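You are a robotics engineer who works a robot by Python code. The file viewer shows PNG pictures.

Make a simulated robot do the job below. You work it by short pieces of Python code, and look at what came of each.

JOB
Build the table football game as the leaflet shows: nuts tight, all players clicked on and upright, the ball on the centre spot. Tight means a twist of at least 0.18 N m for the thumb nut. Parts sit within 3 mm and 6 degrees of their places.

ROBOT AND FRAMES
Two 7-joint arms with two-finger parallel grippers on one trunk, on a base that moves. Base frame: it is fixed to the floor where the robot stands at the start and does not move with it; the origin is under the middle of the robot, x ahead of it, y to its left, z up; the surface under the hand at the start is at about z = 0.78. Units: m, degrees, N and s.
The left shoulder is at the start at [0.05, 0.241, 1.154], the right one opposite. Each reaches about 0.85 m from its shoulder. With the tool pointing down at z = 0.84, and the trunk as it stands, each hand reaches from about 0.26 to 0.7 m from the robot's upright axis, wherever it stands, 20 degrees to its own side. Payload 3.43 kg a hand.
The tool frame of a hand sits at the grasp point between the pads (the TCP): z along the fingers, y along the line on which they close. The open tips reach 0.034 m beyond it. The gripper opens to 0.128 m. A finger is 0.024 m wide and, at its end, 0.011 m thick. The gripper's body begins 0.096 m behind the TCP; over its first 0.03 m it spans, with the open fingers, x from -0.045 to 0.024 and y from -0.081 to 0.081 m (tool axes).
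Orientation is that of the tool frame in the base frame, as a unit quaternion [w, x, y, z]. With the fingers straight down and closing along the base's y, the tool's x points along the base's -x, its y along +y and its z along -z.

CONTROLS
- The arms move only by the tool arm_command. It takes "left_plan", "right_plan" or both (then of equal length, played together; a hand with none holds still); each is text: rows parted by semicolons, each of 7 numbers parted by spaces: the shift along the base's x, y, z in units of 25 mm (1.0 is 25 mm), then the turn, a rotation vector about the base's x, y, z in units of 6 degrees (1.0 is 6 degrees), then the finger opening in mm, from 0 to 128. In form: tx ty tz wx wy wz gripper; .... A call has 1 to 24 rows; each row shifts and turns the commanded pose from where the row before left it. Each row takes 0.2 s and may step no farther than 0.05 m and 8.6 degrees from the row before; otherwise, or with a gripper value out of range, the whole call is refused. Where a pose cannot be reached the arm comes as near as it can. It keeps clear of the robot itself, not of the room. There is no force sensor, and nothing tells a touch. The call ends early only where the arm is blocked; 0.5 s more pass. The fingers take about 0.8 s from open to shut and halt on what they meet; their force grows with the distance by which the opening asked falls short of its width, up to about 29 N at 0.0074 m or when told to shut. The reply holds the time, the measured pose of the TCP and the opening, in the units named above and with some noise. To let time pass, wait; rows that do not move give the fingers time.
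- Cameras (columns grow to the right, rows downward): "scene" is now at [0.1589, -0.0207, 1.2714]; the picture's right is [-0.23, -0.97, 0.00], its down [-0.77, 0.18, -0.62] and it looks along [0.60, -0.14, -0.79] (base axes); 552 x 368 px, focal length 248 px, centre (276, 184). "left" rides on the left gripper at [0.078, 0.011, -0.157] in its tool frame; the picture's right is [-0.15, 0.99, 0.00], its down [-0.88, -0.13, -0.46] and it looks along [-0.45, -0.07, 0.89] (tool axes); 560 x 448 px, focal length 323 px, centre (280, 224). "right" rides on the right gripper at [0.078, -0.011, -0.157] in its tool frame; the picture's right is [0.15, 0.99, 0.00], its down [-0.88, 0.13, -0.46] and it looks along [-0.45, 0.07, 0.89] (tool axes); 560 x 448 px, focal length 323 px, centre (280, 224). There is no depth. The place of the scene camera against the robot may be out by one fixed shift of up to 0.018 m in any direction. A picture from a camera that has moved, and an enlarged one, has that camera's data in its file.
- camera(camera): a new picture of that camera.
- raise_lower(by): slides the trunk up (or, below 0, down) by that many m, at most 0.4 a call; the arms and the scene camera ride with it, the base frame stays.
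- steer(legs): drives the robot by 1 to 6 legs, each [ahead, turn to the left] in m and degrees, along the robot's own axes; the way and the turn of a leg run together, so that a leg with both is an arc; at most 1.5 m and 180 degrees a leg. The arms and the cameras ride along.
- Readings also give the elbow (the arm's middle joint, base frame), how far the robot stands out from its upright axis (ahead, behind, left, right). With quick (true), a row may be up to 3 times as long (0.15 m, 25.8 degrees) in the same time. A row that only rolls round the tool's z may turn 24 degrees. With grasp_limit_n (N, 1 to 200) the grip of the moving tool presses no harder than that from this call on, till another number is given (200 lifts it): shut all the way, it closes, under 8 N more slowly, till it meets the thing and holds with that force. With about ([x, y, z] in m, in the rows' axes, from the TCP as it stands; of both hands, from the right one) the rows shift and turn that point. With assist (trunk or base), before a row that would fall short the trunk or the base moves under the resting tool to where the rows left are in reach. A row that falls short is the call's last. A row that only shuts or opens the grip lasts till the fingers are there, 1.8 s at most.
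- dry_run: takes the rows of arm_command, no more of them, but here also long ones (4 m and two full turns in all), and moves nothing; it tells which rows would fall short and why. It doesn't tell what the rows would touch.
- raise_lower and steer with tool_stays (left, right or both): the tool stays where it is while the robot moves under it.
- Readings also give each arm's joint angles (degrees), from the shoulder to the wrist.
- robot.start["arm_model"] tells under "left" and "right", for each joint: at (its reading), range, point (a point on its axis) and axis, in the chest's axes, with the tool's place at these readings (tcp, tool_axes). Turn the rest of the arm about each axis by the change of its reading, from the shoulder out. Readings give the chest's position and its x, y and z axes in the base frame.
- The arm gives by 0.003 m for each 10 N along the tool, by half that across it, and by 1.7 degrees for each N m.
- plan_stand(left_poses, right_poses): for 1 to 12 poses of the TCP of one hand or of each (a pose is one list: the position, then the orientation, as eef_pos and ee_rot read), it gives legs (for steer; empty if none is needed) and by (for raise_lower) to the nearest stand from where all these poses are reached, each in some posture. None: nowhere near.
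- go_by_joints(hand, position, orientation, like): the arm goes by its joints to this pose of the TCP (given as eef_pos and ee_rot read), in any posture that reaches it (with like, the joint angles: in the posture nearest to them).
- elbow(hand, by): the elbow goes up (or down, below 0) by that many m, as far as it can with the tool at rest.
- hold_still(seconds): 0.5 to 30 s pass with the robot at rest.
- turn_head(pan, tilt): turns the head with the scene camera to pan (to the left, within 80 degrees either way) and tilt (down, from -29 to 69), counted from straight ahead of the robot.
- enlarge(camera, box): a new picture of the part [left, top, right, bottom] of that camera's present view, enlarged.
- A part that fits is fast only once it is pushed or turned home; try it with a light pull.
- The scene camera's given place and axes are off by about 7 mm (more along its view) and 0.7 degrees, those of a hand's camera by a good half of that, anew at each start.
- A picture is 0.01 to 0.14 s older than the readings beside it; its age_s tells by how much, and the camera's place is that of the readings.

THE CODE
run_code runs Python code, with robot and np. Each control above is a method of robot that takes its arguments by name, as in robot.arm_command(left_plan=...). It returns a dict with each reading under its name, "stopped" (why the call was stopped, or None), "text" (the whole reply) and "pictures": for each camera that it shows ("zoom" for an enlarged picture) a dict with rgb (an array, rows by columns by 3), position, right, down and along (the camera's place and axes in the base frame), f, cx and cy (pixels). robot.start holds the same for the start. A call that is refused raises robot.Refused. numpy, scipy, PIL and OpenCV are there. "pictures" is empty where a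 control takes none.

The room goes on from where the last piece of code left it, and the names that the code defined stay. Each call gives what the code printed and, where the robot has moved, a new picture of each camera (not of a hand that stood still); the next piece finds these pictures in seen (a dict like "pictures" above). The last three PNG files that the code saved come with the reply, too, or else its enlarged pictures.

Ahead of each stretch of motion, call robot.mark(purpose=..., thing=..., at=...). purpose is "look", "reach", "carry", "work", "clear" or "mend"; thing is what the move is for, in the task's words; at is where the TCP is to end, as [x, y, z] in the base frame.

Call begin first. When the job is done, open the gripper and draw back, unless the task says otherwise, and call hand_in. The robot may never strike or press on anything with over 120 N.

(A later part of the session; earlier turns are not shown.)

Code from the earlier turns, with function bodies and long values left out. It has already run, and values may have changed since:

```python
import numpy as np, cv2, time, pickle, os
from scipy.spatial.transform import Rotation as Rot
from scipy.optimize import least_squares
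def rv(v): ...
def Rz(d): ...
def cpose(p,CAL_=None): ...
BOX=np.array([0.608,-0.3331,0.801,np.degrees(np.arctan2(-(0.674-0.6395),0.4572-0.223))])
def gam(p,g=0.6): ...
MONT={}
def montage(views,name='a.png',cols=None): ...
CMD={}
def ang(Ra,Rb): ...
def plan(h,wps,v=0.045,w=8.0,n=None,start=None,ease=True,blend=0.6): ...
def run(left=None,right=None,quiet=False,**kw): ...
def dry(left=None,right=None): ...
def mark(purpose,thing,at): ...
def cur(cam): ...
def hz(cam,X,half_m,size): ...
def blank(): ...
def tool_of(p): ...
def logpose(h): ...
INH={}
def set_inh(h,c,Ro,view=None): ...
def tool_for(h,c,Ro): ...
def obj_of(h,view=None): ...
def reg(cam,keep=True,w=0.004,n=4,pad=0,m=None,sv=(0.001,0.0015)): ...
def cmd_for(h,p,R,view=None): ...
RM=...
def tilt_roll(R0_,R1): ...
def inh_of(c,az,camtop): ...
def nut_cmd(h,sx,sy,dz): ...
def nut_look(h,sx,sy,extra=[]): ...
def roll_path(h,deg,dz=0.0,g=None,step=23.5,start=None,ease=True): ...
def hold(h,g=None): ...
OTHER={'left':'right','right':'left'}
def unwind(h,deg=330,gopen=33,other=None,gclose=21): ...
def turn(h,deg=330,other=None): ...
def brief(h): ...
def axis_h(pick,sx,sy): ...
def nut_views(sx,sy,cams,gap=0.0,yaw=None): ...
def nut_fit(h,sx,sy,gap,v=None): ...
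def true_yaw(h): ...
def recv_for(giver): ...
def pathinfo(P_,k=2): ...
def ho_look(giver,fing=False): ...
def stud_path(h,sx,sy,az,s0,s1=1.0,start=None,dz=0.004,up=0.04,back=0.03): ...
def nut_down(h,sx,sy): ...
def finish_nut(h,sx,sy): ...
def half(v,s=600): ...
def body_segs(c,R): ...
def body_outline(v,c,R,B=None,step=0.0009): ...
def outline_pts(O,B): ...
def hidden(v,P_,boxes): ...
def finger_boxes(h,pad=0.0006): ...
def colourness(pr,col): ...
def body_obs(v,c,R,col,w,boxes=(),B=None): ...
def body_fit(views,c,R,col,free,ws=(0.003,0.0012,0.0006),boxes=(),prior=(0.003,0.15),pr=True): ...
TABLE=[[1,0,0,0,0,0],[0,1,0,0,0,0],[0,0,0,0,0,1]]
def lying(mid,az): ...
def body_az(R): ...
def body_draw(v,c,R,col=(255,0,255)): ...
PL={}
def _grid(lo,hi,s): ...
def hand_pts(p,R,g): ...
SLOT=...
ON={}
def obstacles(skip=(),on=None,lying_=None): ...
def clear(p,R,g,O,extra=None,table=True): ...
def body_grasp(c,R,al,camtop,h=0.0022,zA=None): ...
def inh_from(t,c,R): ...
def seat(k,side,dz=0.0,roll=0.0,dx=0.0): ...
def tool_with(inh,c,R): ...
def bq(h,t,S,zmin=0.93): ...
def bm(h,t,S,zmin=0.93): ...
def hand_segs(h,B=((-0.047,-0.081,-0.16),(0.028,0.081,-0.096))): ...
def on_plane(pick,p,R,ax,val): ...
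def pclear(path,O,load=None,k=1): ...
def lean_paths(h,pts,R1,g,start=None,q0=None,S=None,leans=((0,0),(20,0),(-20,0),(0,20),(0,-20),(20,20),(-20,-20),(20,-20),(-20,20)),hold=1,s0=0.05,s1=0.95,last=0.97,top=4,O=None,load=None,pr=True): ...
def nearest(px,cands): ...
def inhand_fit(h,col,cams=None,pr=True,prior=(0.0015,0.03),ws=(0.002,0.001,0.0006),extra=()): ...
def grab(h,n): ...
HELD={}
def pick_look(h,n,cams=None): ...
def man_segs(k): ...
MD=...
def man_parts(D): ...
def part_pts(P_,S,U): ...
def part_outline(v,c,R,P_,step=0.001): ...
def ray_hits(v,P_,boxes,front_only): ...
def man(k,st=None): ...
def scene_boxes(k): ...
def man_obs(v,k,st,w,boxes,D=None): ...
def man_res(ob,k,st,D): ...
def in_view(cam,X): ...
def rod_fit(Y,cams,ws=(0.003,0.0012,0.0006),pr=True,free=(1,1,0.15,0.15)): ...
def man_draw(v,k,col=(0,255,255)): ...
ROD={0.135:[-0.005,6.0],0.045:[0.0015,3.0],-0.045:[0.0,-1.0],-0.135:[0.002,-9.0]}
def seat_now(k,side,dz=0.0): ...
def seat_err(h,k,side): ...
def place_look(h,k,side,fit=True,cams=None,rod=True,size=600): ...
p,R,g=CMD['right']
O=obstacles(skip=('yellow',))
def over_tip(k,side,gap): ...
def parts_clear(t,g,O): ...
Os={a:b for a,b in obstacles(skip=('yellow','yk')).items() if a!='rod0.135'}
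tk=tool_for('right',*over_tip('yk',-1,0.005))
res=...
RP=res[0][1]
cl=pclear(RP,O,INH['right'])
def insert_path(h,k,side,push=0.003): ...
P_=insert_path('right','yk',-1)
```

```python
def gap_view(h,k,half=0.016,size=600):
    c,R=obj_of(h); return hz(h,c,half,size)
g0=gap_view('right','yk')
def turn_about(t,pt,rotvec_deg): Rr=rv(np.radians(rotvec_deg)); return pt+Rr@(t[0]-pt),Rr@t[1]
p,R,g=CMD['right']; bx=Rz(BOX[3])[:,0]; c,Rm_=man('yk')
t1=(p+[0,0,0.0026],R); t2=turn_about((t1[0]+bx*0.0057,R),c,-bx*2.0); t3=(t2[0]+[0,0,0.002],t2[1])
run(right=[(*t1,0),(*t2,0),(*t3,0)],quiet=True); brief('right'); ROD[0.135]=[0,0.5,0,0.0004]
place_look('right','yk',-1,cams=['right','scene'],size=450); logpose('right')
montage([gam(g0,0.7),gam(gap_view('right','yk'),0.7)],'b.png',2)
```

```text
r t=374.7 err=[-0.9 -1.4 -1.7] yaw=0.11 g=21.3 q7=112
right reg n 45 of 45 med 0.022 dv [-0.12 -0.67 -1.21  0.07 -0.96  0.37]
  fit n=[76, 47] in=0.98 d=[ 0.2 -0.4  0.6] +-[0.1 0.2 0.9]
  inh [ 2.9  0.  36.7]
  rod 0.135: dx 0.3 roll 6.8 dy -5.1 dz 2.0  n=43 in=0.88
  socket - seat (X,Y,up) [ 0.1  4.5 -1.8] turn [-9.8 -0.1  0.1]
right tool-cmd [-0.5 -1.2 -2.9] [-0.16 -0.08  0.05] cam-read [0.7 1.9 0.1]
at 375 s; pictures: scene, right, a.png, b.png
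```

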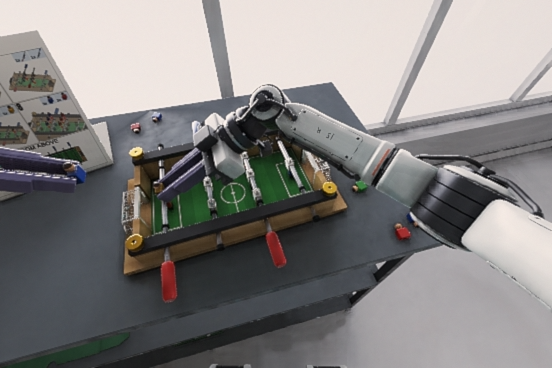

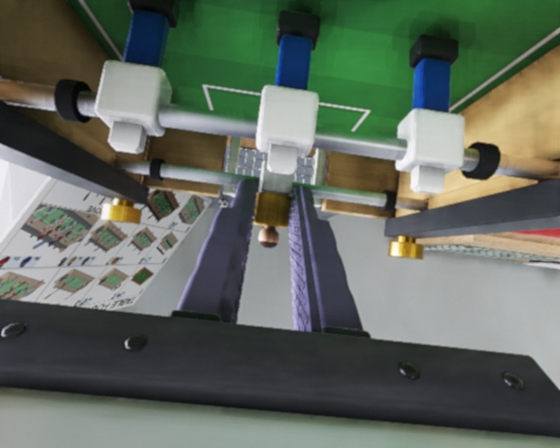

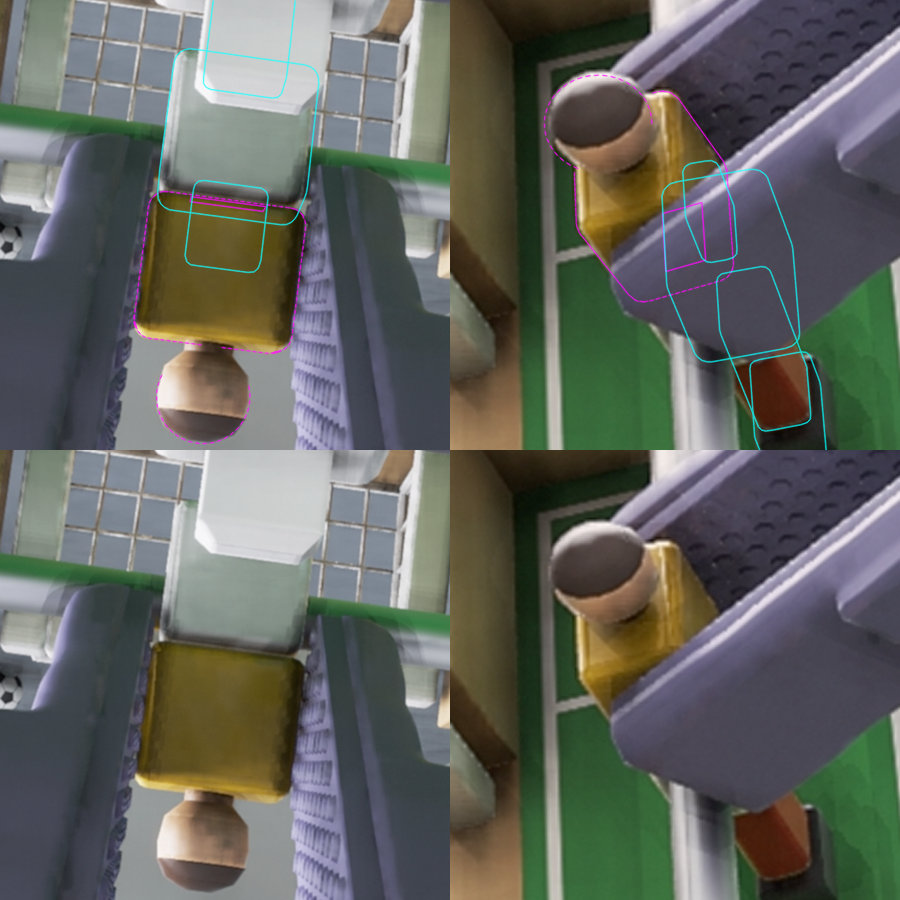

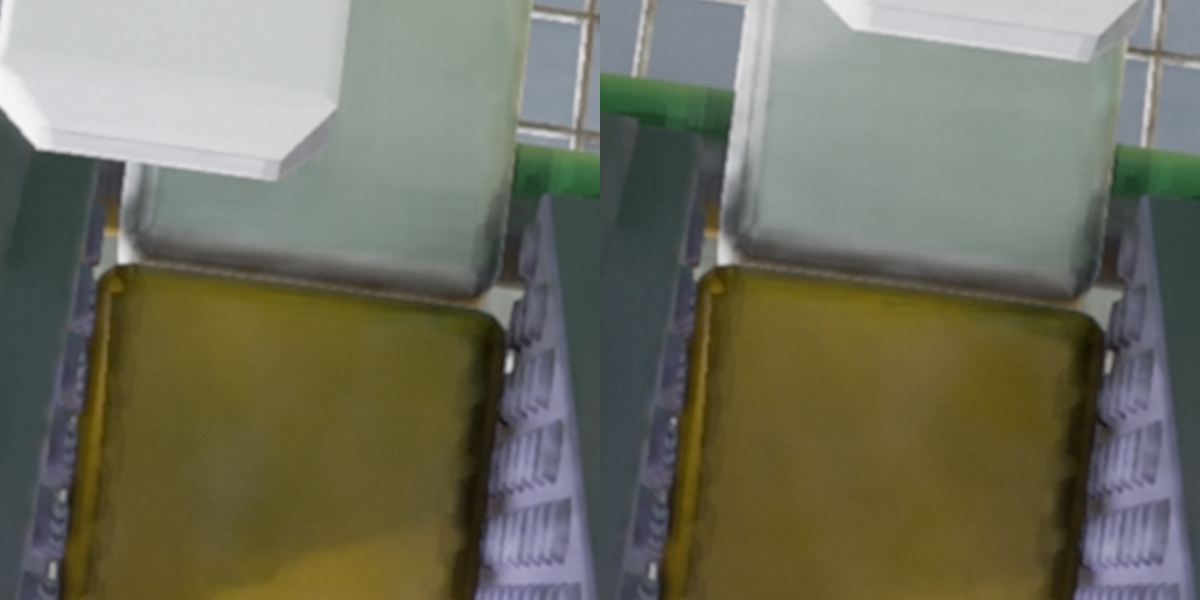

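```python
_old=rod_fit
def rod_fit(Y,cams,ws=(0.002,0.001,0.0006),pr=True,dz=0.0):
    V=[(k,hz(cm,man(k)[0]-[0,0,0.014],0.036,600),scene_boxes(k)) for k in SLOT if SLOT[k][1]==Y for cm in cams if in_view(cm,man(k)[0])]
    sc=np.array([0.004,8,0.00015,0.00015]); x0=np.r_[ROD[Y][:2],0,dz]; x=x0.copy()
    for w in ws:
        ob=[man_obs(v,k,x,w,b) for k,v,b in V]
        def f(x):
            r=np.concatenate([man_res(o,k,x,MD)*0.6 for o,(k,v,b) in zip(ob,V)]); return np.r_[np.sign(r)*np.sqrt(np.log1p(r*r)),(x-x0)/sc]
        x=least_squares(lambda x:np.r_[np.concatenate([man_res(o,k,x,MD)*0.6 for o,(k,v,b) in zip(ob,V)]),(x-x0)/sc*[1,1,5,5]],x,x_scale=sc,loss='soft_l1').x; x=least_squares(f,x,x_scale=sc).x
    e=np.abs(f(x)[:-4]); ROD[Y]=list(x)
    if pr: print(f'  rod {Y}: dx {x[0]*1000:.1f} roll {x[1]:.1f} dy {x[2]*1000:.1f} dz {x[3]*1000:.1f}  n={len(e)} in={np.mean(e<0.83):.2f}')
    return V
ROD[0.135]=[0,0.0,0,0.0004]; reg('left',keep=False)
V=rod_fit(0.135,('scene','left'),dz=0.0004); seat_err('right','yk',-1)
montage([gam(man_draw(v,k),0.7) for k,v,b in V]+[gam(v,0.7) for k,v,b in V],'a.png',2)
```

```text
left reg n 119 of 126 med 0.026 dv [ 0.33 -0.42  0.44 -0.42 -0.85  0.42]
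  rod 0.135: dx 0.4 roll -0.6 dy -0.1 dz 0.7  n=95 in=0.75
  socket - seat (X,Y,up) [-0.  -1.1 -0. ] turn [-2.3 -0.1  0.1]
at 375 s; pictures: a.png
```

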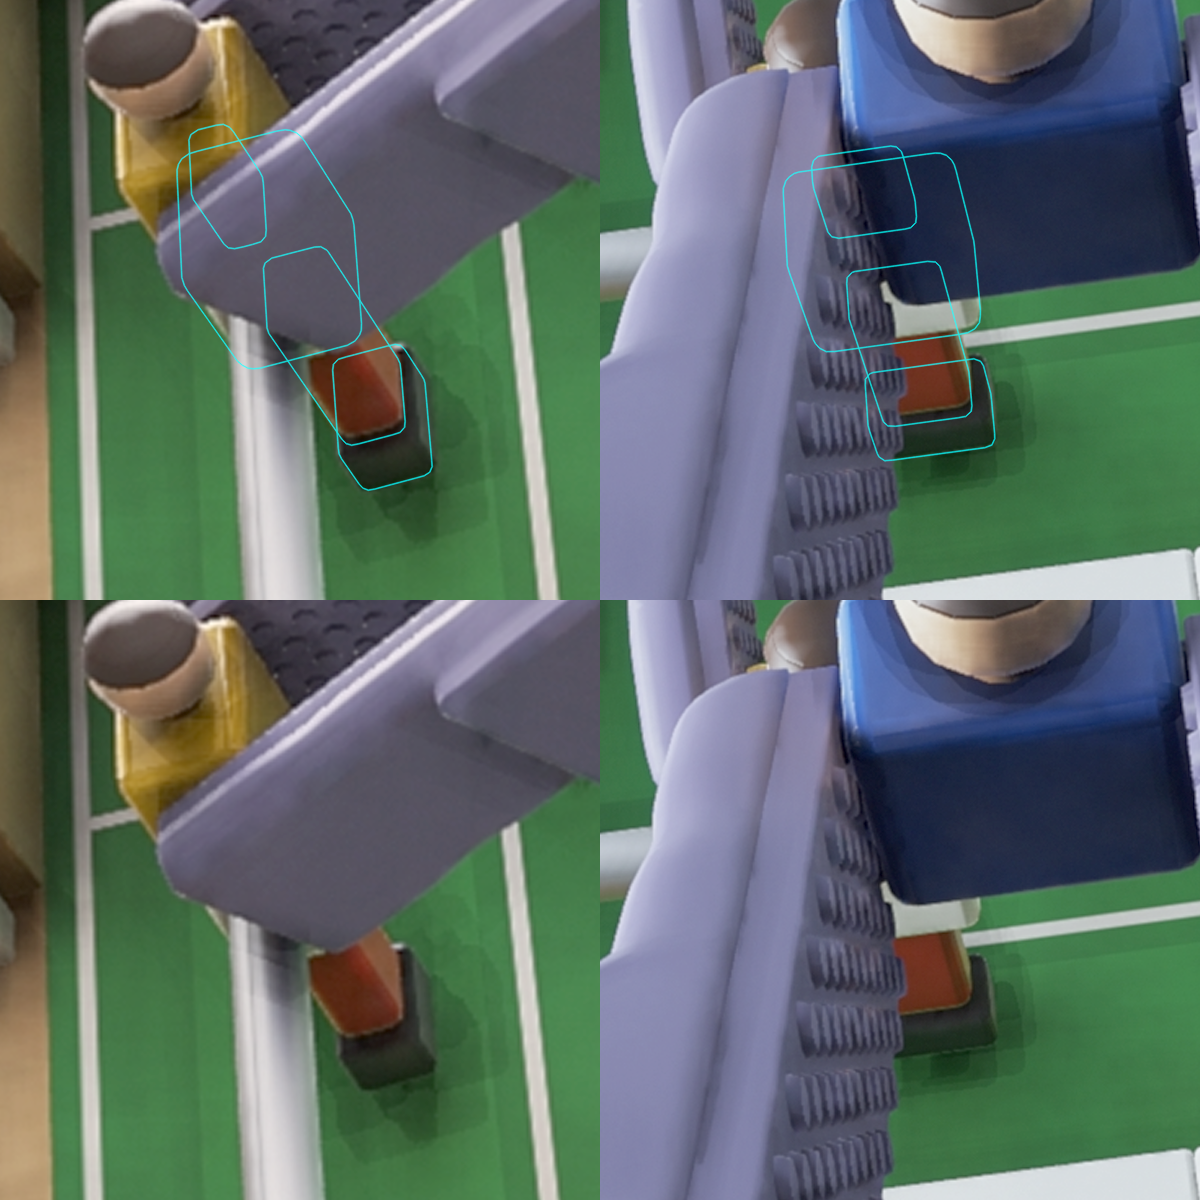

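```python
def inhand_fit(h,col,cams=None,pr=True,prior=(0.0012,0.004),ws=(0.002,0.001,0.0006),extra=()):
    c,R=obj_of(h); pos,Rt=tool_of(cur(h)); vs=[hz(cm,c+R[:,2]*0.015,0.028,600) for cm in (cams or (h,'scene'))]
    for v in vs: v['w']=1.0 if v['cam']==h else 0.6
    fb=finger_boxes('left')+finger_boxes('right'); o=OTHER[h]
    if HELD.get(o): fb+=[(*obj_of(o),[-0.0115,-0.008,-0.0005],[0.0115,0.008,0.0207]),(*obj_of(o),[-0.007,-0.007,0.02],[0.007,0.007,0.0347])]
    c,R=body_fit(vs,c,R,col,[np.r_[Rt[:,0],0,0,0],np.r_[Rt[:,2],0,0,0],np.r_[0,0,0,Rt[:,1]]]+list(extra),ws=ws,boxes=fb,prior=prior,pr=pr); set_inh(h,c,R); return vs
def refit(n):
    c_,R_=PL[n]; w=hz('scene',c_+R_[:,2]*0.015,0.03,450); PL[n]=body_fit([w],c_,R_,n[0],TABLE,boxes=finger_boxes('left')+finger_boxes('right')); return gam(body_draw(w,*PL[n]),0.7)
ON['yk']='yellow'
montage([refit('green'),refit('red3')],'a.png',2)
O=obstacles(); p,R,g=CMD['right']; p0=p-[0,0,0.0014]
for al in (28,30,32): print(al,parts_clear(body_grasp(*PL['green'],al,False,h=0.003),0.036,obstacles(skip=('green',))))
gg=body_grasp(*PL['green'],30,False,h=0.003)
res=lean_paths('right',[p0+[0,0,0.05]-R[:,2]*0.01,(p0+gg[0])/2+[-0.02,-0.02,0.12],gg[0]+[0,-0.005,0.10],gg[0]+[0,-0.003,0.03]],gg[1],36,start=[p0,R,36],top=3,O=O,s1=0.88)
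RP=res[0][1]; RP=RP[:-1]+plan('right',[(RP[-1][0],gg[1],36),(gg[0],gg[1],36)],start=RP[-2],n=3); pathinfo(RP,2); print(pclear(RP,O))
dry(right=RP)
```

```text
fit n=[109] in=0.75 d=[-0.1  0.4 -0.8] +-[0.1 0.1 0.8]
  fit n=[110] in=0.88 d=[0.2 0.1 0.1] +-[0.1 0.1 0.7]
28 {'finger': (13, 'goal-1'), 'body': (28, 'nut-1-1'), 'cam': (30, 'rail-1')}
30 {'finger': (10, 'goal-1'), 'body': (24, 'nut-1-1'), 'cam': (25, 'rail-1')}
32 {'finger': (7, 'goal-1'), 'body': (19, 'nut-1-1'), 'cam': (18, 'rail-1')}
  r lean(-20, -20) n=34 roll=-188 m=19 ez=1.00 jump=9 [91, 22, -110, 94, -110, 93, -40] (11, 'finger', 'ykh', 1)
  r lean(0, -20) n=34 roll=-188 m=16 ez=1.00 jump=7 [87, 23, -104, 94, -114, 97, -41] (10, 'finger', 'yk', 1)
  r lean(-20, 0) n=32 roll=-188 m=14 ez=1.00 jump=8 [87, 23, -105, 94, -114, 97, -41] (11, 'finger', 'ykh', 1)
[ 0.624 -0.229  0.888] tipz 0.86 z [ 0.13  0.84 -0.53] cam [ 0.597 -0.408  0.895]
[ 0.621 -0.239  0.922] tipz 0.891 z [ 0.13  0.82 -0.55] cam [ 0.603 -0.418  0.934]
[ 0.614 -0.256  0.935] tipz 0.899 z [ 0.16  0.77 -0.62] cam [ 0.614 -0.434  0.968]
[ 0.605 -0.278  0.939] tipz 0.899 z [ 0.19  0.68 -0.7 ] cam [ 0.62  -0.447  1.002]
[ 0.596 -0.3    0.943] tipz 0.902 z [ 0.22  0.59 -0.78] cam [ 0.622 -0.452  1.037]
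[ 0.587 -0.321  0.947] tipz 0.907 z [ 0.26  0.48 -0.84] cam [ 0.62  -0.449  1.071]
[ 0.578 -0.343  0.951] tipz 0.91 z [ 0.29  0.37 -0.88] cam [ 0.613 -0.438  1.101]
[ 0.568 -0.365  0.955] tipz 0.914 z [ 0.32  0.25 -0.91] cam [ 0.603 -0.421  1.123]
[ 0.559 -0.386  0.959] tipz 0.921 z [ 0.35  0.13 -0.93] cam [ 0.588 -0.401  1.137]
[ 0.55  -0.408  0.963] tipz 0.924 z [ 0.38  0.01 -0.93] cam [ 0.569 -0.38   1.14 ]
[ 0.541 -0.433  0.964] tipz 0.923 z [ 0.38 -0.1  -0.92] cam [ 0.552 -0.367  1.132]
[ 0.531 -0.467  0.957] tipz 0.917 z [ 0.32 -0.19 -0.93] cam [ 0.541 -0.371  1.11 ]
[ 0.521 -0.505  0.945] tipz 0.906 z [ 0.23 -0.27 -0.94] cam [ 0.532 -0.387  1.082]
[ 0.511 -0.544  0.934] tipz 0.895 z [ 0.14 -0.34 -0.93] cam [ 0.519 -0.409  1.055]
[ 0.502 -0.58   0.922] tipz 0.884 z [ 0.05 -0.41 -0.91] cam [ 0.503 -0.434  1.029]
[ 0.497 -0.599  0.895] tipz 0.859 z [-0.01 -0.46 -0.89] cam [ 0.502 -0.447  0.994]
[ 0.496 -0.599  0.856] tipz 0.82 z [-0.02 -0.49 -0.87] cam [ 0.503 -0.444  0.948]
[ 0.496 -0.597  0.825] tipz 0.79 z [-0.02 -0.5  -0.87] cam [ 0.503 -0.441  0.916]
[(6, 'finger', 'yk', 0), (11, 'finger', 'ykh', 1), (18, 'finger', 'ykh', 2), (28, 'finger', 'ykh', 3), (40, 'finger', 'ykh', 4), (49, 'finger', 'b1t', 5), (41, 'finger', 'b1t', 6), (40, 'finger', 'b1t', 7), (43, 'finger', 'b1t', 8), (48, 'finger', 'b0t', 9), (56, 'finger', 'b0t', 10), (53, 'finger', 'r1t', 11), (51, 'finger', 'r0t', 12), (50, 'finger', 'r0t', 13), (54, 'finger', 'r0t', 14), (61, 'finger', 'r0t', 15), (65, 'finger', 'r0t', 16), (64, 'finger', 'r0t', 17), (65, 'finger', 'r0t', 18), (69, 'finger', 'rail-1', 19), (65, 'finger', 'rail-1', 20), (60, 'finger', 'rail-1', 21), (43, 'finger', 'nut-1-1', 22), (33, 'finger', 'nut-1-1', 23), (28, 'finger', 'nut-1-1', 24), (24, 'finger', 'nut-1-1', 25), (36, 'finger',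 'nut-1-1', 26), (45, 'finger', 'goal-1', 27), (48, 'finger', 'goal-1', 28), (51, 'finger', 'goal-1', 29), (51, 'finger', 'goal-1', 30), (43, 'finger', 'goal-1', 31), (27, 'finger', 'green', 32), (17, 'finger', 'green', 33), (7, 'finger', 'green', 34), (7, 'finger', 'green', 35)]
DRY every row is in reach
at 375 s; pictures: scene, a.png
```

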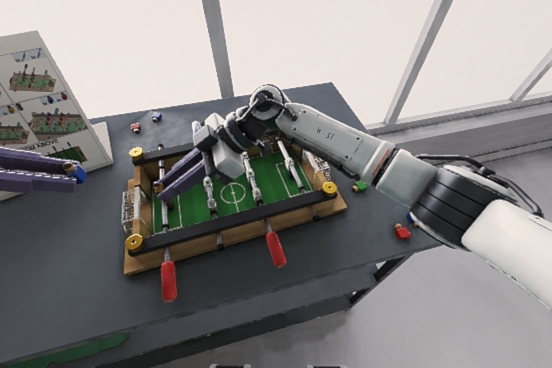

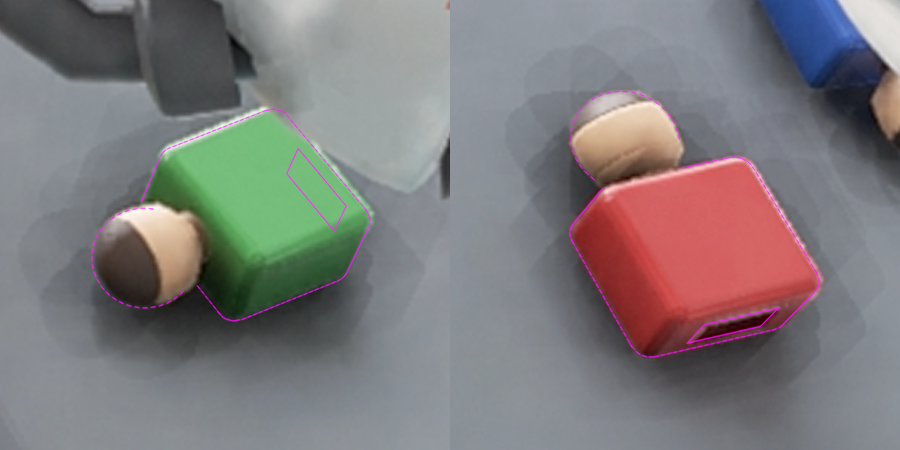

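```python
mark('clear','yellow keeper body',p0+[0,0,0.05])
run(right=[(p0,R,0),(p0,R,36)]+RP[:10],quiet=True); HELD['right']=None
mark('reach','green keeper body',gg[0])
run(right=RP[10:]); pick_look('right','green')
ROD[0.135]=[0.0004,0,0,0]; reg('left',keep=False); V=rod_fit(0.135,('scene','left'))
c,Rm_=man('yk'); montage([gam(man_draw(body_draw(hz('scene',c+[0,0,0.0],0.045,700),*seat_now('yk',1)),'yk'),0.7)],'b.png')
```

```text
l p=[ 0.619  -0.0846  0.9864] err=[ 0.7 -0.1  0.3] rot=[ 0.01  0.01 -0.14] g=21.2 q=[95, 99, -101, 110, -38, 63, -78] elb=[0.4  0.27 1.15]
r p=[ 0.4939 -0.5952  0.8193] err=[-2.1  1.   1.9] rot=[ 0.26  0.01 -0.09] g=36.3 q=[87, 21, -111, 92, -113, 91, -39] elb=[ 0.29 -0.66  1.13]
t 383.7 stand [  0.1335  -0.2064 -26.975    1.155 ] stopped None
right tool-cmd [-3.1  0.2  2.3] [ 0.24  0.02 -0.1 ] cam-read [-1.8 -1.6  0.8]
  fit n=[123] in=0.89 d=[-1.5 -1.7  0.3] +-[0.1 0.2 0.6]
  fit n=[37] in=0.92 d=[ 0.7 -0.6  2. ] +-[0.5 0.2 1.8]
corner A in body (x,y,z) [ 3.1 -2.  14.7] over table 5.3 g 36.3
left reg n 187 of 194 med 0.038 dv [ 0.6  -0.49  0.44 -0.25 -0.16  0.4 ]
  rod 0.135: dx 1.4 roll -0.3 dy -0.3 dz 0.0  n=161 in=0.84
at 384 s; pictures: scene, right, a.png, b.png
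```

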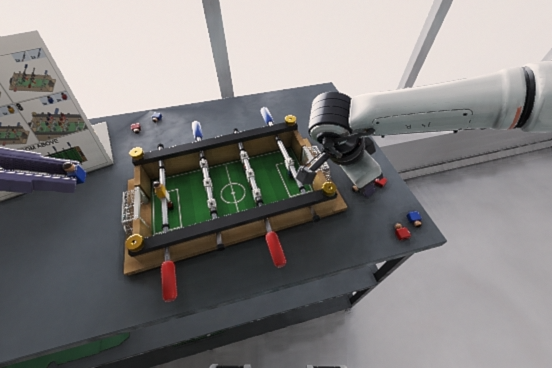

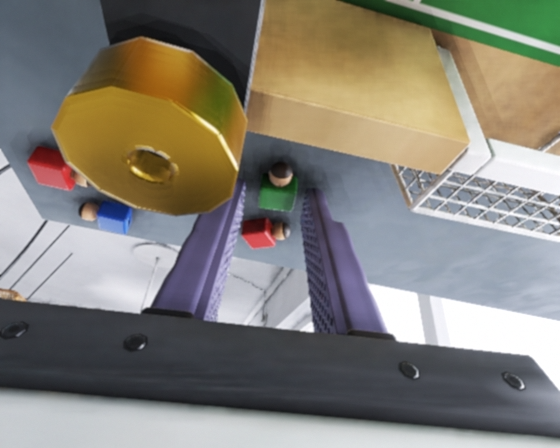

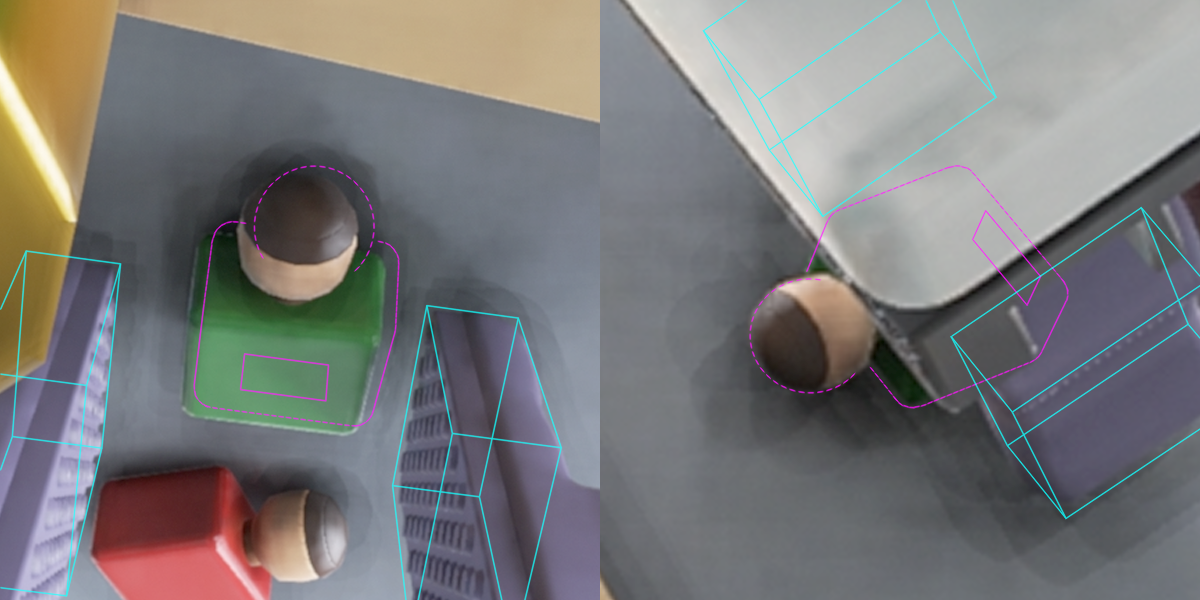

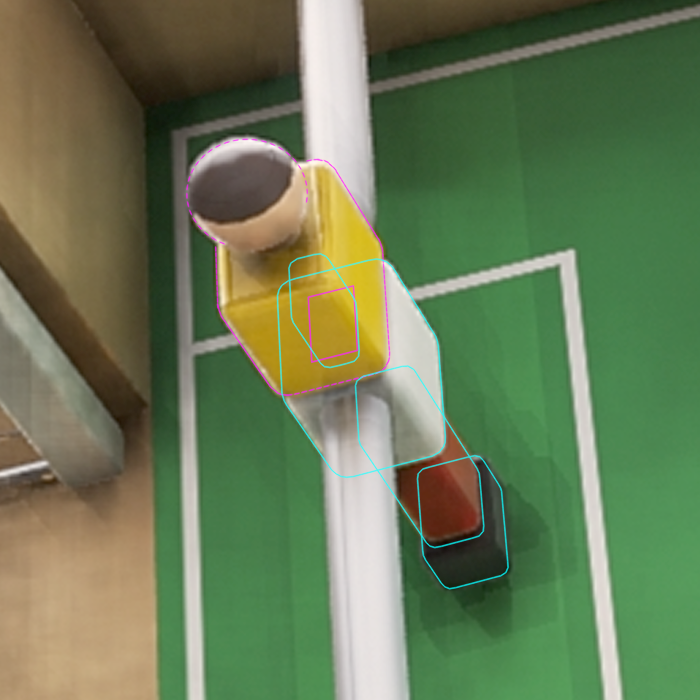

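```python
p,R,g=CMD['right']; p=p+[0.0014,-0.0003,-0.0015]
run(right=[(p,R,36),(p,R,36),(p,R,0)],quiet=True); brief('right')
c_,R_=PL['green']; v=hz('right',c_+R_[:,2]*0.015,0.03,600); PL['green']=body_fit([v],c_,R_,'g',TABLE,boxes=finger_boxes('right'))
grab('right','green'); print(np.round(INH['right'][0]*1000,1),np.round(inh_from(gg,c_,R_)[0]*1000,1))
montage([gam(body_draw(v,*obj_of('right')),0.7)],'a.png')
rod_fit(-0.135,('scene','left'))
p,R,g=CMD['right']; O=obstacles(skip=('green',)); tk=tool_for('right',*over_tip('gk',-1,0.005))
print(parts_clear(tool_for('right',*seat('gk',-1,-0.003)),0.034,{a:b for a,b in obstacles(skip=('green','gk')).items() if a!='rod-0.135'}))
res=lean_paths('right',[p+[0,-0.005,0.10],(p+tk[0])/2+[0.0,-0.02,0.115],tk[0]+[0,0,0.05],tk[0]],tk[1],0,top=3,O=O,load=INH['right'],s0=0.12,s1=0.92); RP=res[0][1]; pathinfo(RP,2); print(pclear(RP,O,INH['right']))
```

```text
r t=384.9 err=[-1.9 -2.1  1.1] yaw=-0.01 g=21.5 q7=-39
  fit n=[72] in=0.92 d=[-0.6 -2.5  1.3] +-[0.2 0.2 1. ]
[-3.4  0.  37.8] [-2.7 -0.  37.5]
  rod -0.135: dx 1.6 roll -5.2 dy -0.2 dz -0.6  n=273 in=0.81
{'finger': (10, 'goal-1'), 'body': (51, 'goal-1'), 'cam': (143, 'goal-1')}
  r lean(-20, -20) n=16 roll=8 m=18 ez=1.05 jump=9 [68, 25, -73, 51, -49, 81, -93] (5, 'load', 'gkt', 15)
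  r lean(20, 0) n=15 roll=8 m=17 ez=1.05 jump=7 [67, 25, -72, 51, -50, 81, -93] (5, 'load', 'gkt', 14)
  r lean(0, -20) n=16 roll=8 m=18 ez=1.05 jump=9 [68, 25, -74, 51, -49, 81, -94] (5, 'load', 'gkt', 15)
[ 0.497 -0.598  0.843] tipz 0.807 z [-0.02 -0.5  -0.87] cam [ 0.505 -0.442  0.934]
[ 0.503 -0.597  0.918] tipz 0.882 z [ 0.02 -0.47 -0.88] cam [ 0.504 -0.444  1.015]
[ 0.525 -0.579  0.948] tipz 0.908 z [ 0.23 -0.31 -0.92] cam [ 0.496 -0.445  1.066]
[ 0.544 -0.561  0.964] tipz 0.924 z [ 0.37 -0.1  -0.92] cam [ 0.493 -0.455  1.102]
[ 0.555 -0.543  0.957] tipz 0.917 z [ 0.32  0.16 -0.93] cam [ 0.51 -0.48  1.12]
[ 0.566 -0.525  0.949] tipz 0.91 z [ 0.25  0.42 -0.87] cam [ 0.53  -0.51   1.126]
[ 0.577 -0.507  0.942] tipz 0.907 z [ 0.19  0.65 -0.74] cam [ 0.553 -0.542  1.118]
[ 0.584 -0.495  0.905] tipz 0.876 z [ 0.13  0.83 -0.54] cam [ 0.57  -0.577  1.066]
[(25, 'finger', 'goal-1', 0), (42, 'load', 'goal-1', 1), (44, 'load', 'goal-1', 2), (50, 'load', 'goal-1', 3), (58, 'load', 'goal-1', 4), (66, 'finger', 'goal-1', 5), (66, 'load', 'goal-1', 6), (61, 'load', 'goal-1', 7), (58, 'load', 'goal-1', 8), (56, 'load', 'goal-1', 9), (55, 'load', 'goal-1', 10), (54, 'finger', 'goal-1', 11), (49, 'load', 'gkt', 12), (44, 'finger', 'gkt', 13), (18, 'finger', 'gkt', 14), (5, 'load', 'gkt', 15)]
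at 385 s; pictures: scene, right, a.png
```

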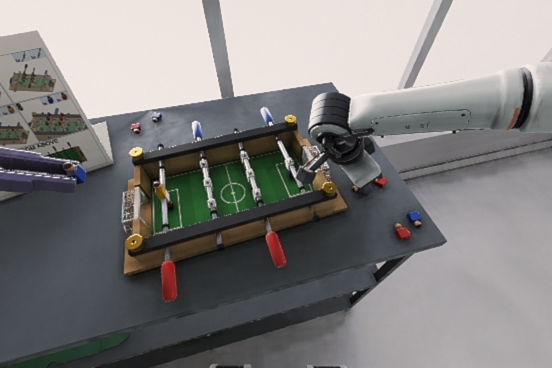

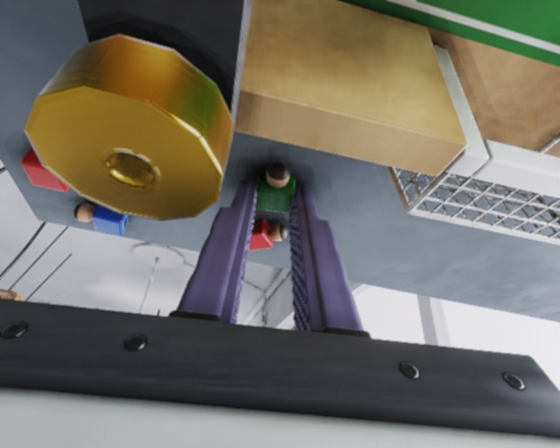

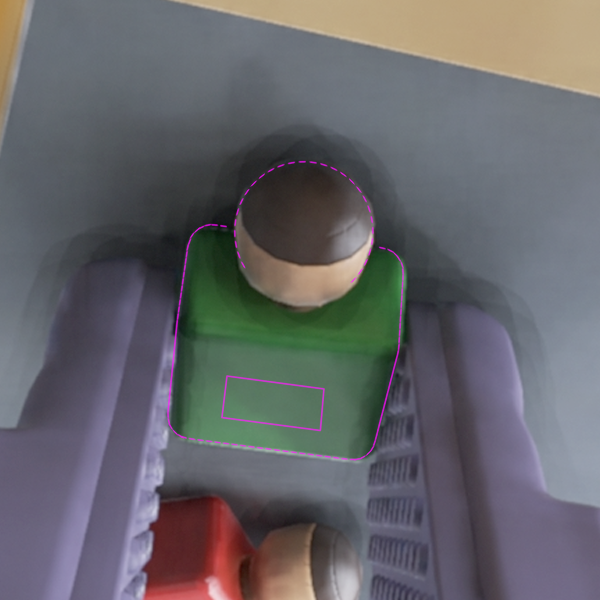

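```python
mark('carry','green keeper body',tk[0]-[0,0,0.014])
run(right=RP); place_look('right','gk',-1)
```

```text
l p=[ 0.6189 -0.0846  0.9864] err=[ 0.6 -0.1  0.3] rot=[ 0.01  0.01 -0.14] g=21.2 q=[95, 99, -102, 110, -38, 62, -78] elb=[0.4  0.28 1.15]
r p=[ 0.5833 -0.4956  0.887 ] err=[-0.9 -0.3 -0.1] rot=[ 0.07 -0.09  0.06] g=21.5 q=[67, 24, -71, 50, -51, 82, -93] elb=[ 0.26 -0.66  1.05]
t 388.6 stand [  0.1319  -0.2053 -26.975    1.1568] stopped None
right reg n 178 of 178 med 0.029 dv [ 0.71 -0.1   0.56  0.86  0.82  1.14]
  fit n=[76, 61] in=0.88 d=[ 1.2 -2.7 -0. ] +-[0.1 0.2 0.4]
  inh [-2.3 -0.  35.1]
  rod -0.135: dx 2.4 roll -5.8 dy -0.2 dz -0.1  n=217 in=0.86
  socket - seat (X,Y,up) [-1.6 -3.3 16.1] turn [ 5.8 -0.1  0.1]
at 389 s; pictures: scene, right, a.png
```

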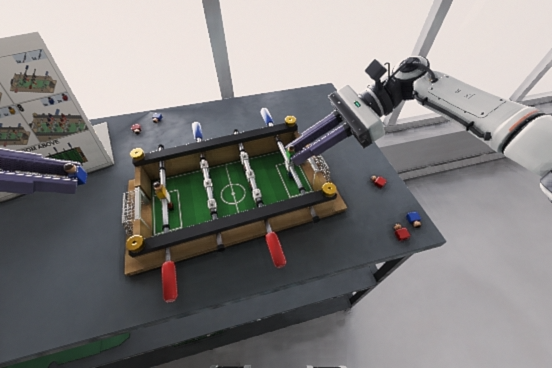

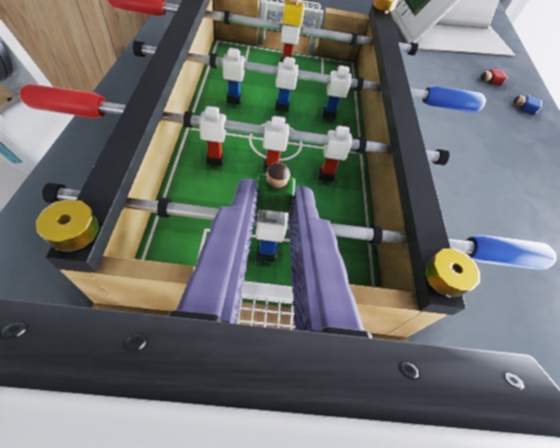

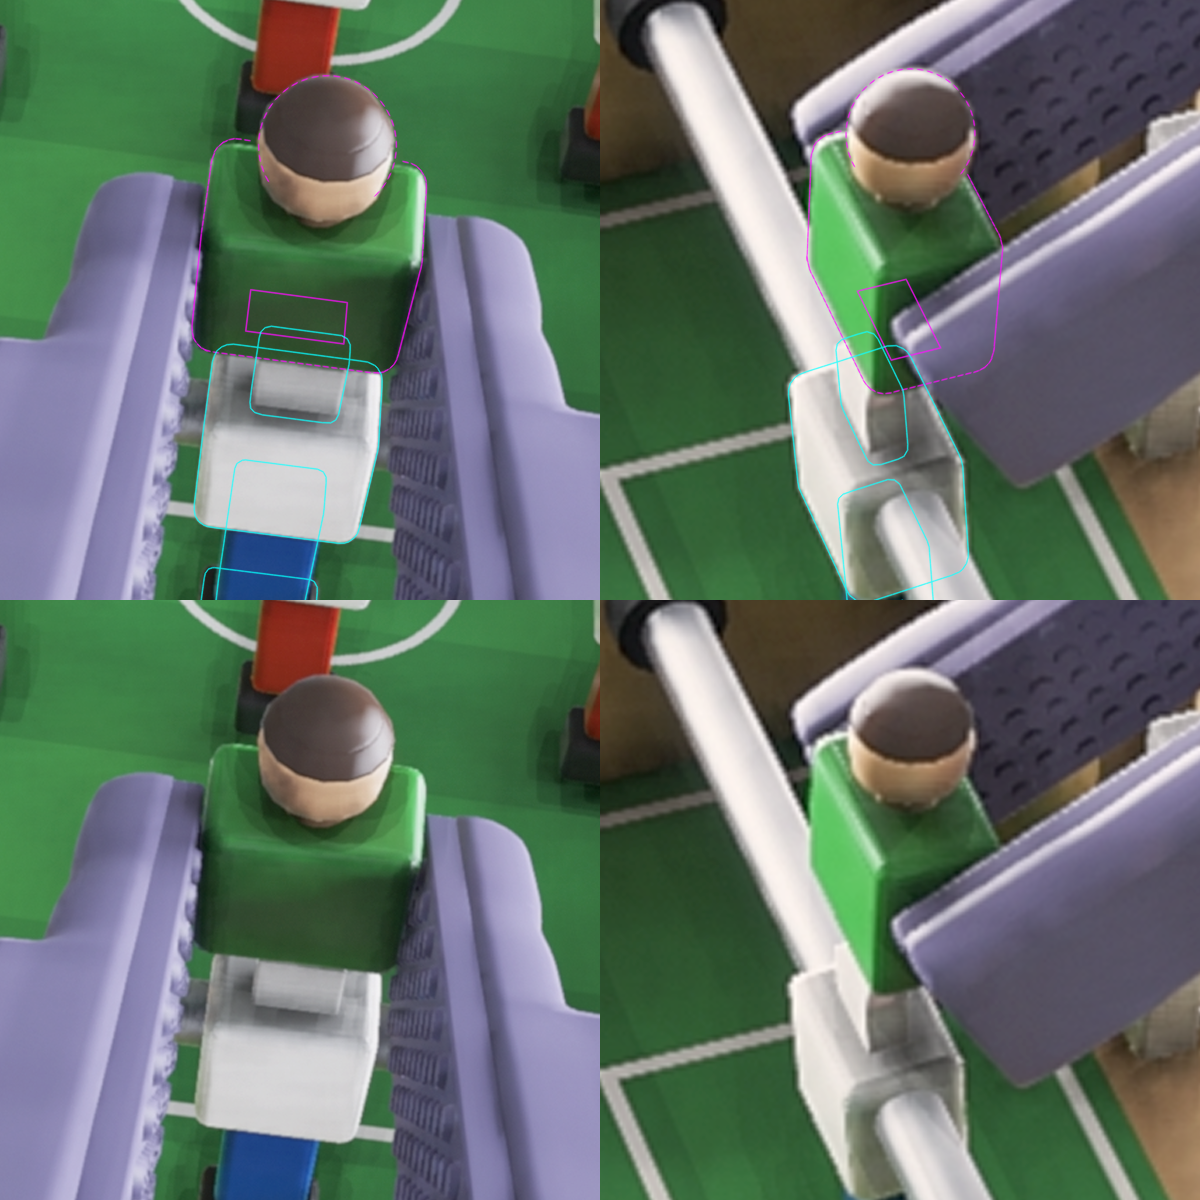

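```python
def insert_path(h,k,side,push=0.003):
    c,R=man(k); tip=c+R[:,2]*0.0135; Ru=seat(k,side)[1]; z0=c[2]+RM['top']; out=[]; cb=obj_of(h)[0]
    zs=[(0.0105,0),(0.0075,0),(0.005,0.1),(0.002,0.8),(-0.0005,1),(-push,1)]
    if np.linalg.norm((cb-tip)[:2])>0.0012: zs=[(min(0.0125,cb[2]-z0),0)]+zs
    for z,s in zs:
        xy=tip[:2]*(1-s)+c[:2]*s; a=cmd_for(h,*tool_for(h,np.r_[xy,z0+z],Ru)); out.append((a[0],a[1],0))
    return out
NAME=dict(yellow='yellow keeper body',green='green keeper body')
def name(n): return NAME.get(n,'red player body' if n[0]=='r' else 'blue player body')
def press(h,k,side,other=None,push=0.003):
    P_=insert_path(h,k,side,push); print('  step',np.round((P_[0][0]-CMD[h][0])*1000,1),round(ang(P_[0][1],CMD[h][1]),1))
    mark('work',name(HELD[h]),P_[-1][0]); kw={h:P_}
    if other: kw[OTHER[h]]=other
    run(quiet=True,**kw); brief(h); ROD[SLOT[k][1]][1]=0.0
    e=place_look(h,k,side); logpose(h); return e
e=press('right','gk',-1)
```

```text
step [ 1.9  2.2 -3.8] 0.1
  r t=390.1 err=[ 1.  -1.1  3.9] yaw=0.10 g=21.5 q7=-96
right reg n 187 of 187 med 0.041 dv [0.37 0.33 0.19 0.51 0.41 0.25]
  fit n=[74, 84] in=0.92 d=[ 0.1 -0.3 -0.1] +-[0.1 0.1 0.4]
  inh [-2.2 -0.  34.7]
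  rod -0.135: dx 3.2 roll -0.8 dy 0.2 dz -0.1  n=207 in=0.73
  socket - seat (X,Y,up) [-0.2 -0.2  0.6] turn [0.9 0.1 0.1]
right tool-cmd [-0.1 -0.1  3.8] [ 0.37 -0.04  0.13] cam-read [-2.7  1.4 -0.5]
at 390 s; pictures: scene, right, a.png
```

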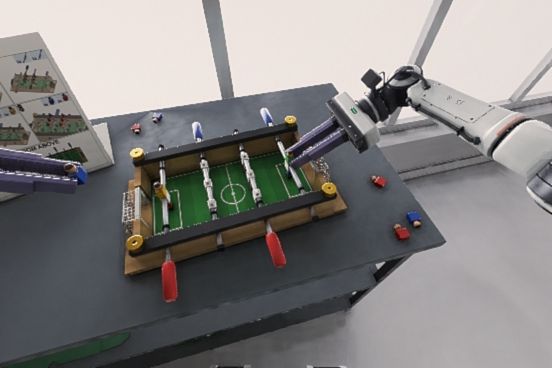

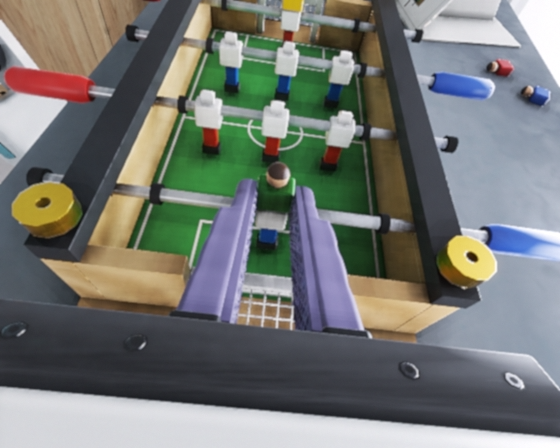

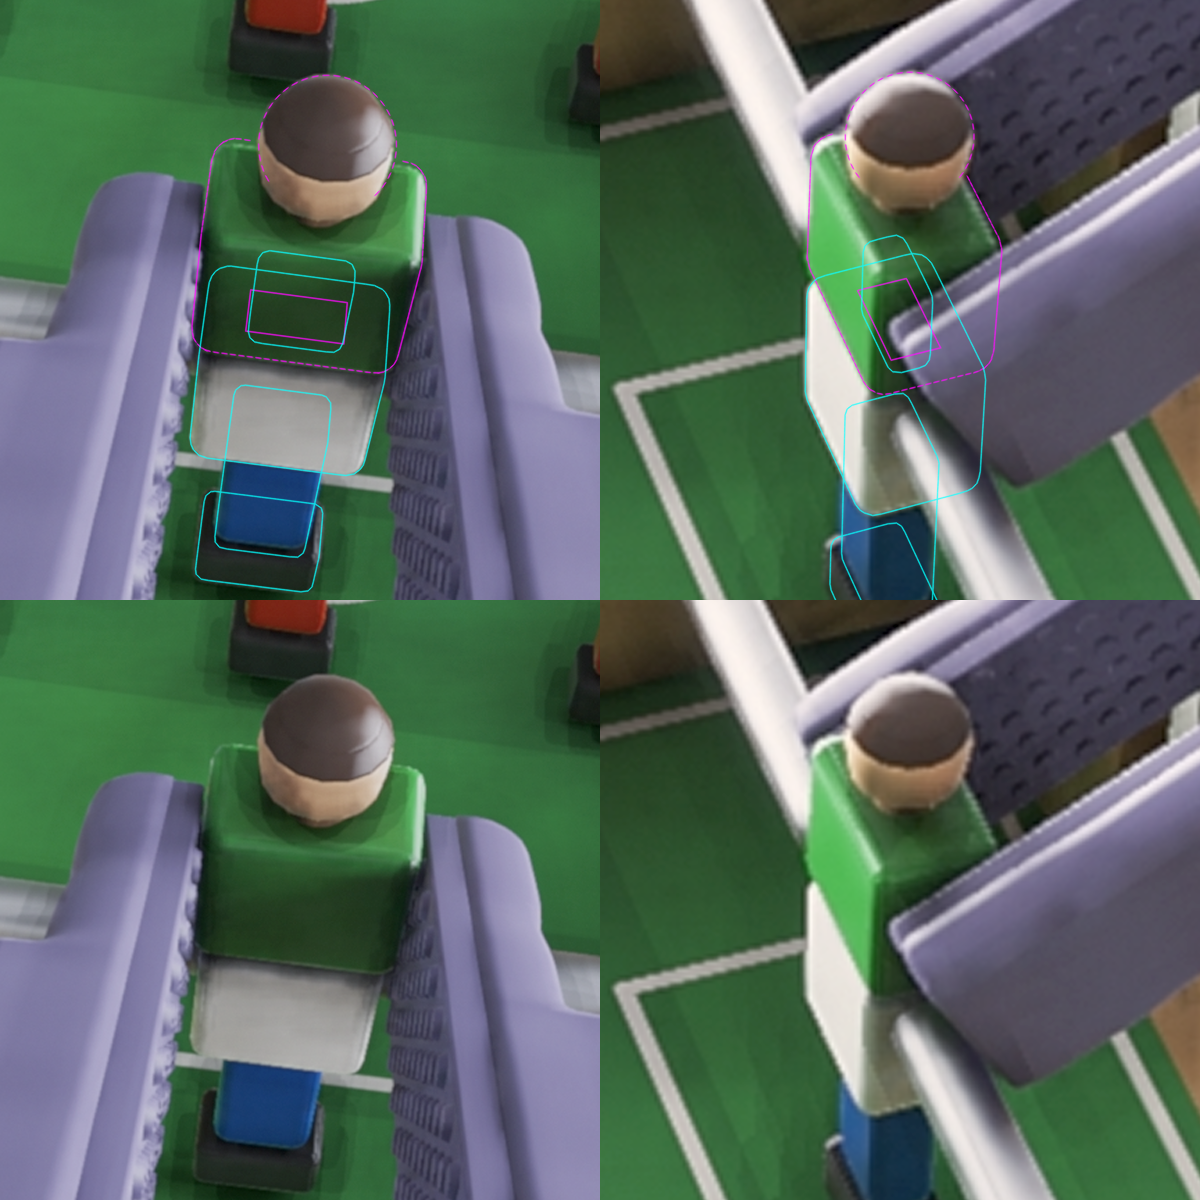

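```python
def pull(h,k,side,defl,lift=0.0022,roll=None,other=None):
    Y=SLOT[k][1]; c=obj_of(h)[0]; g0=[hz(cm,c,0.018,500) for cm in (h,'scene')]; z0=tool_of(cur(h))[0][2]
    p,R,g=CMD[h]; bx=Rz(BOX[3])[:,0]; c,Rm_=man(k); roll=-ROD[Y][1] if roll is None else roll
    t1=(p+[0,0,defl],R); t2=turn_about((t1[0]-bx*ROD[Y][0],R),c,bx*roll); t3=(t2[0]+[0,0,lift],t2[1]); kw={h:[(*t1,0),(*t2,0),(*t3,0)]}
    if other: kw[OTHER[h]]=other
    run(quiet=True,**kw); brief(h); ROD[Y]=[0,0.0,0,0.0005]
    reg(h,keep=False); print('  hand rose',round((tool_of(cur(h))[0][2]-z0)*1000,1)); cams=[h,'scene']; o=OTHER[h]; c=obj_of(h)[0]
    rod_fit(Y,cams,dz=0.0005); seat_err(h,k,side)
    montage([gam(v,0.7) for v in g0+[hz(cm,c,0.018,500) for cm in (h,'scene')]],'a.png',2)
pull('right','gk',-1,0.0033)
```

```text
r t=391.0 err=[-1.6 -1.4 -0.1] yaw=0.07 g=21.5 q7=-95
right reg n 177 of 177 med 0.037 dv [ 0.96  0.49  0.05  0.36 -0.27  0.43]
  hand rose 0.6
  rod -0.135: dx -0.8 roll 0.1 dy -0.2 dz 0.7  n=212 in=0.78
  socket - seat (X,Y,up) [-0.2 -0.3  0.6] turn [0.2 0.3 0.1]
at 391 s; pictures: scene, right, a.png
```

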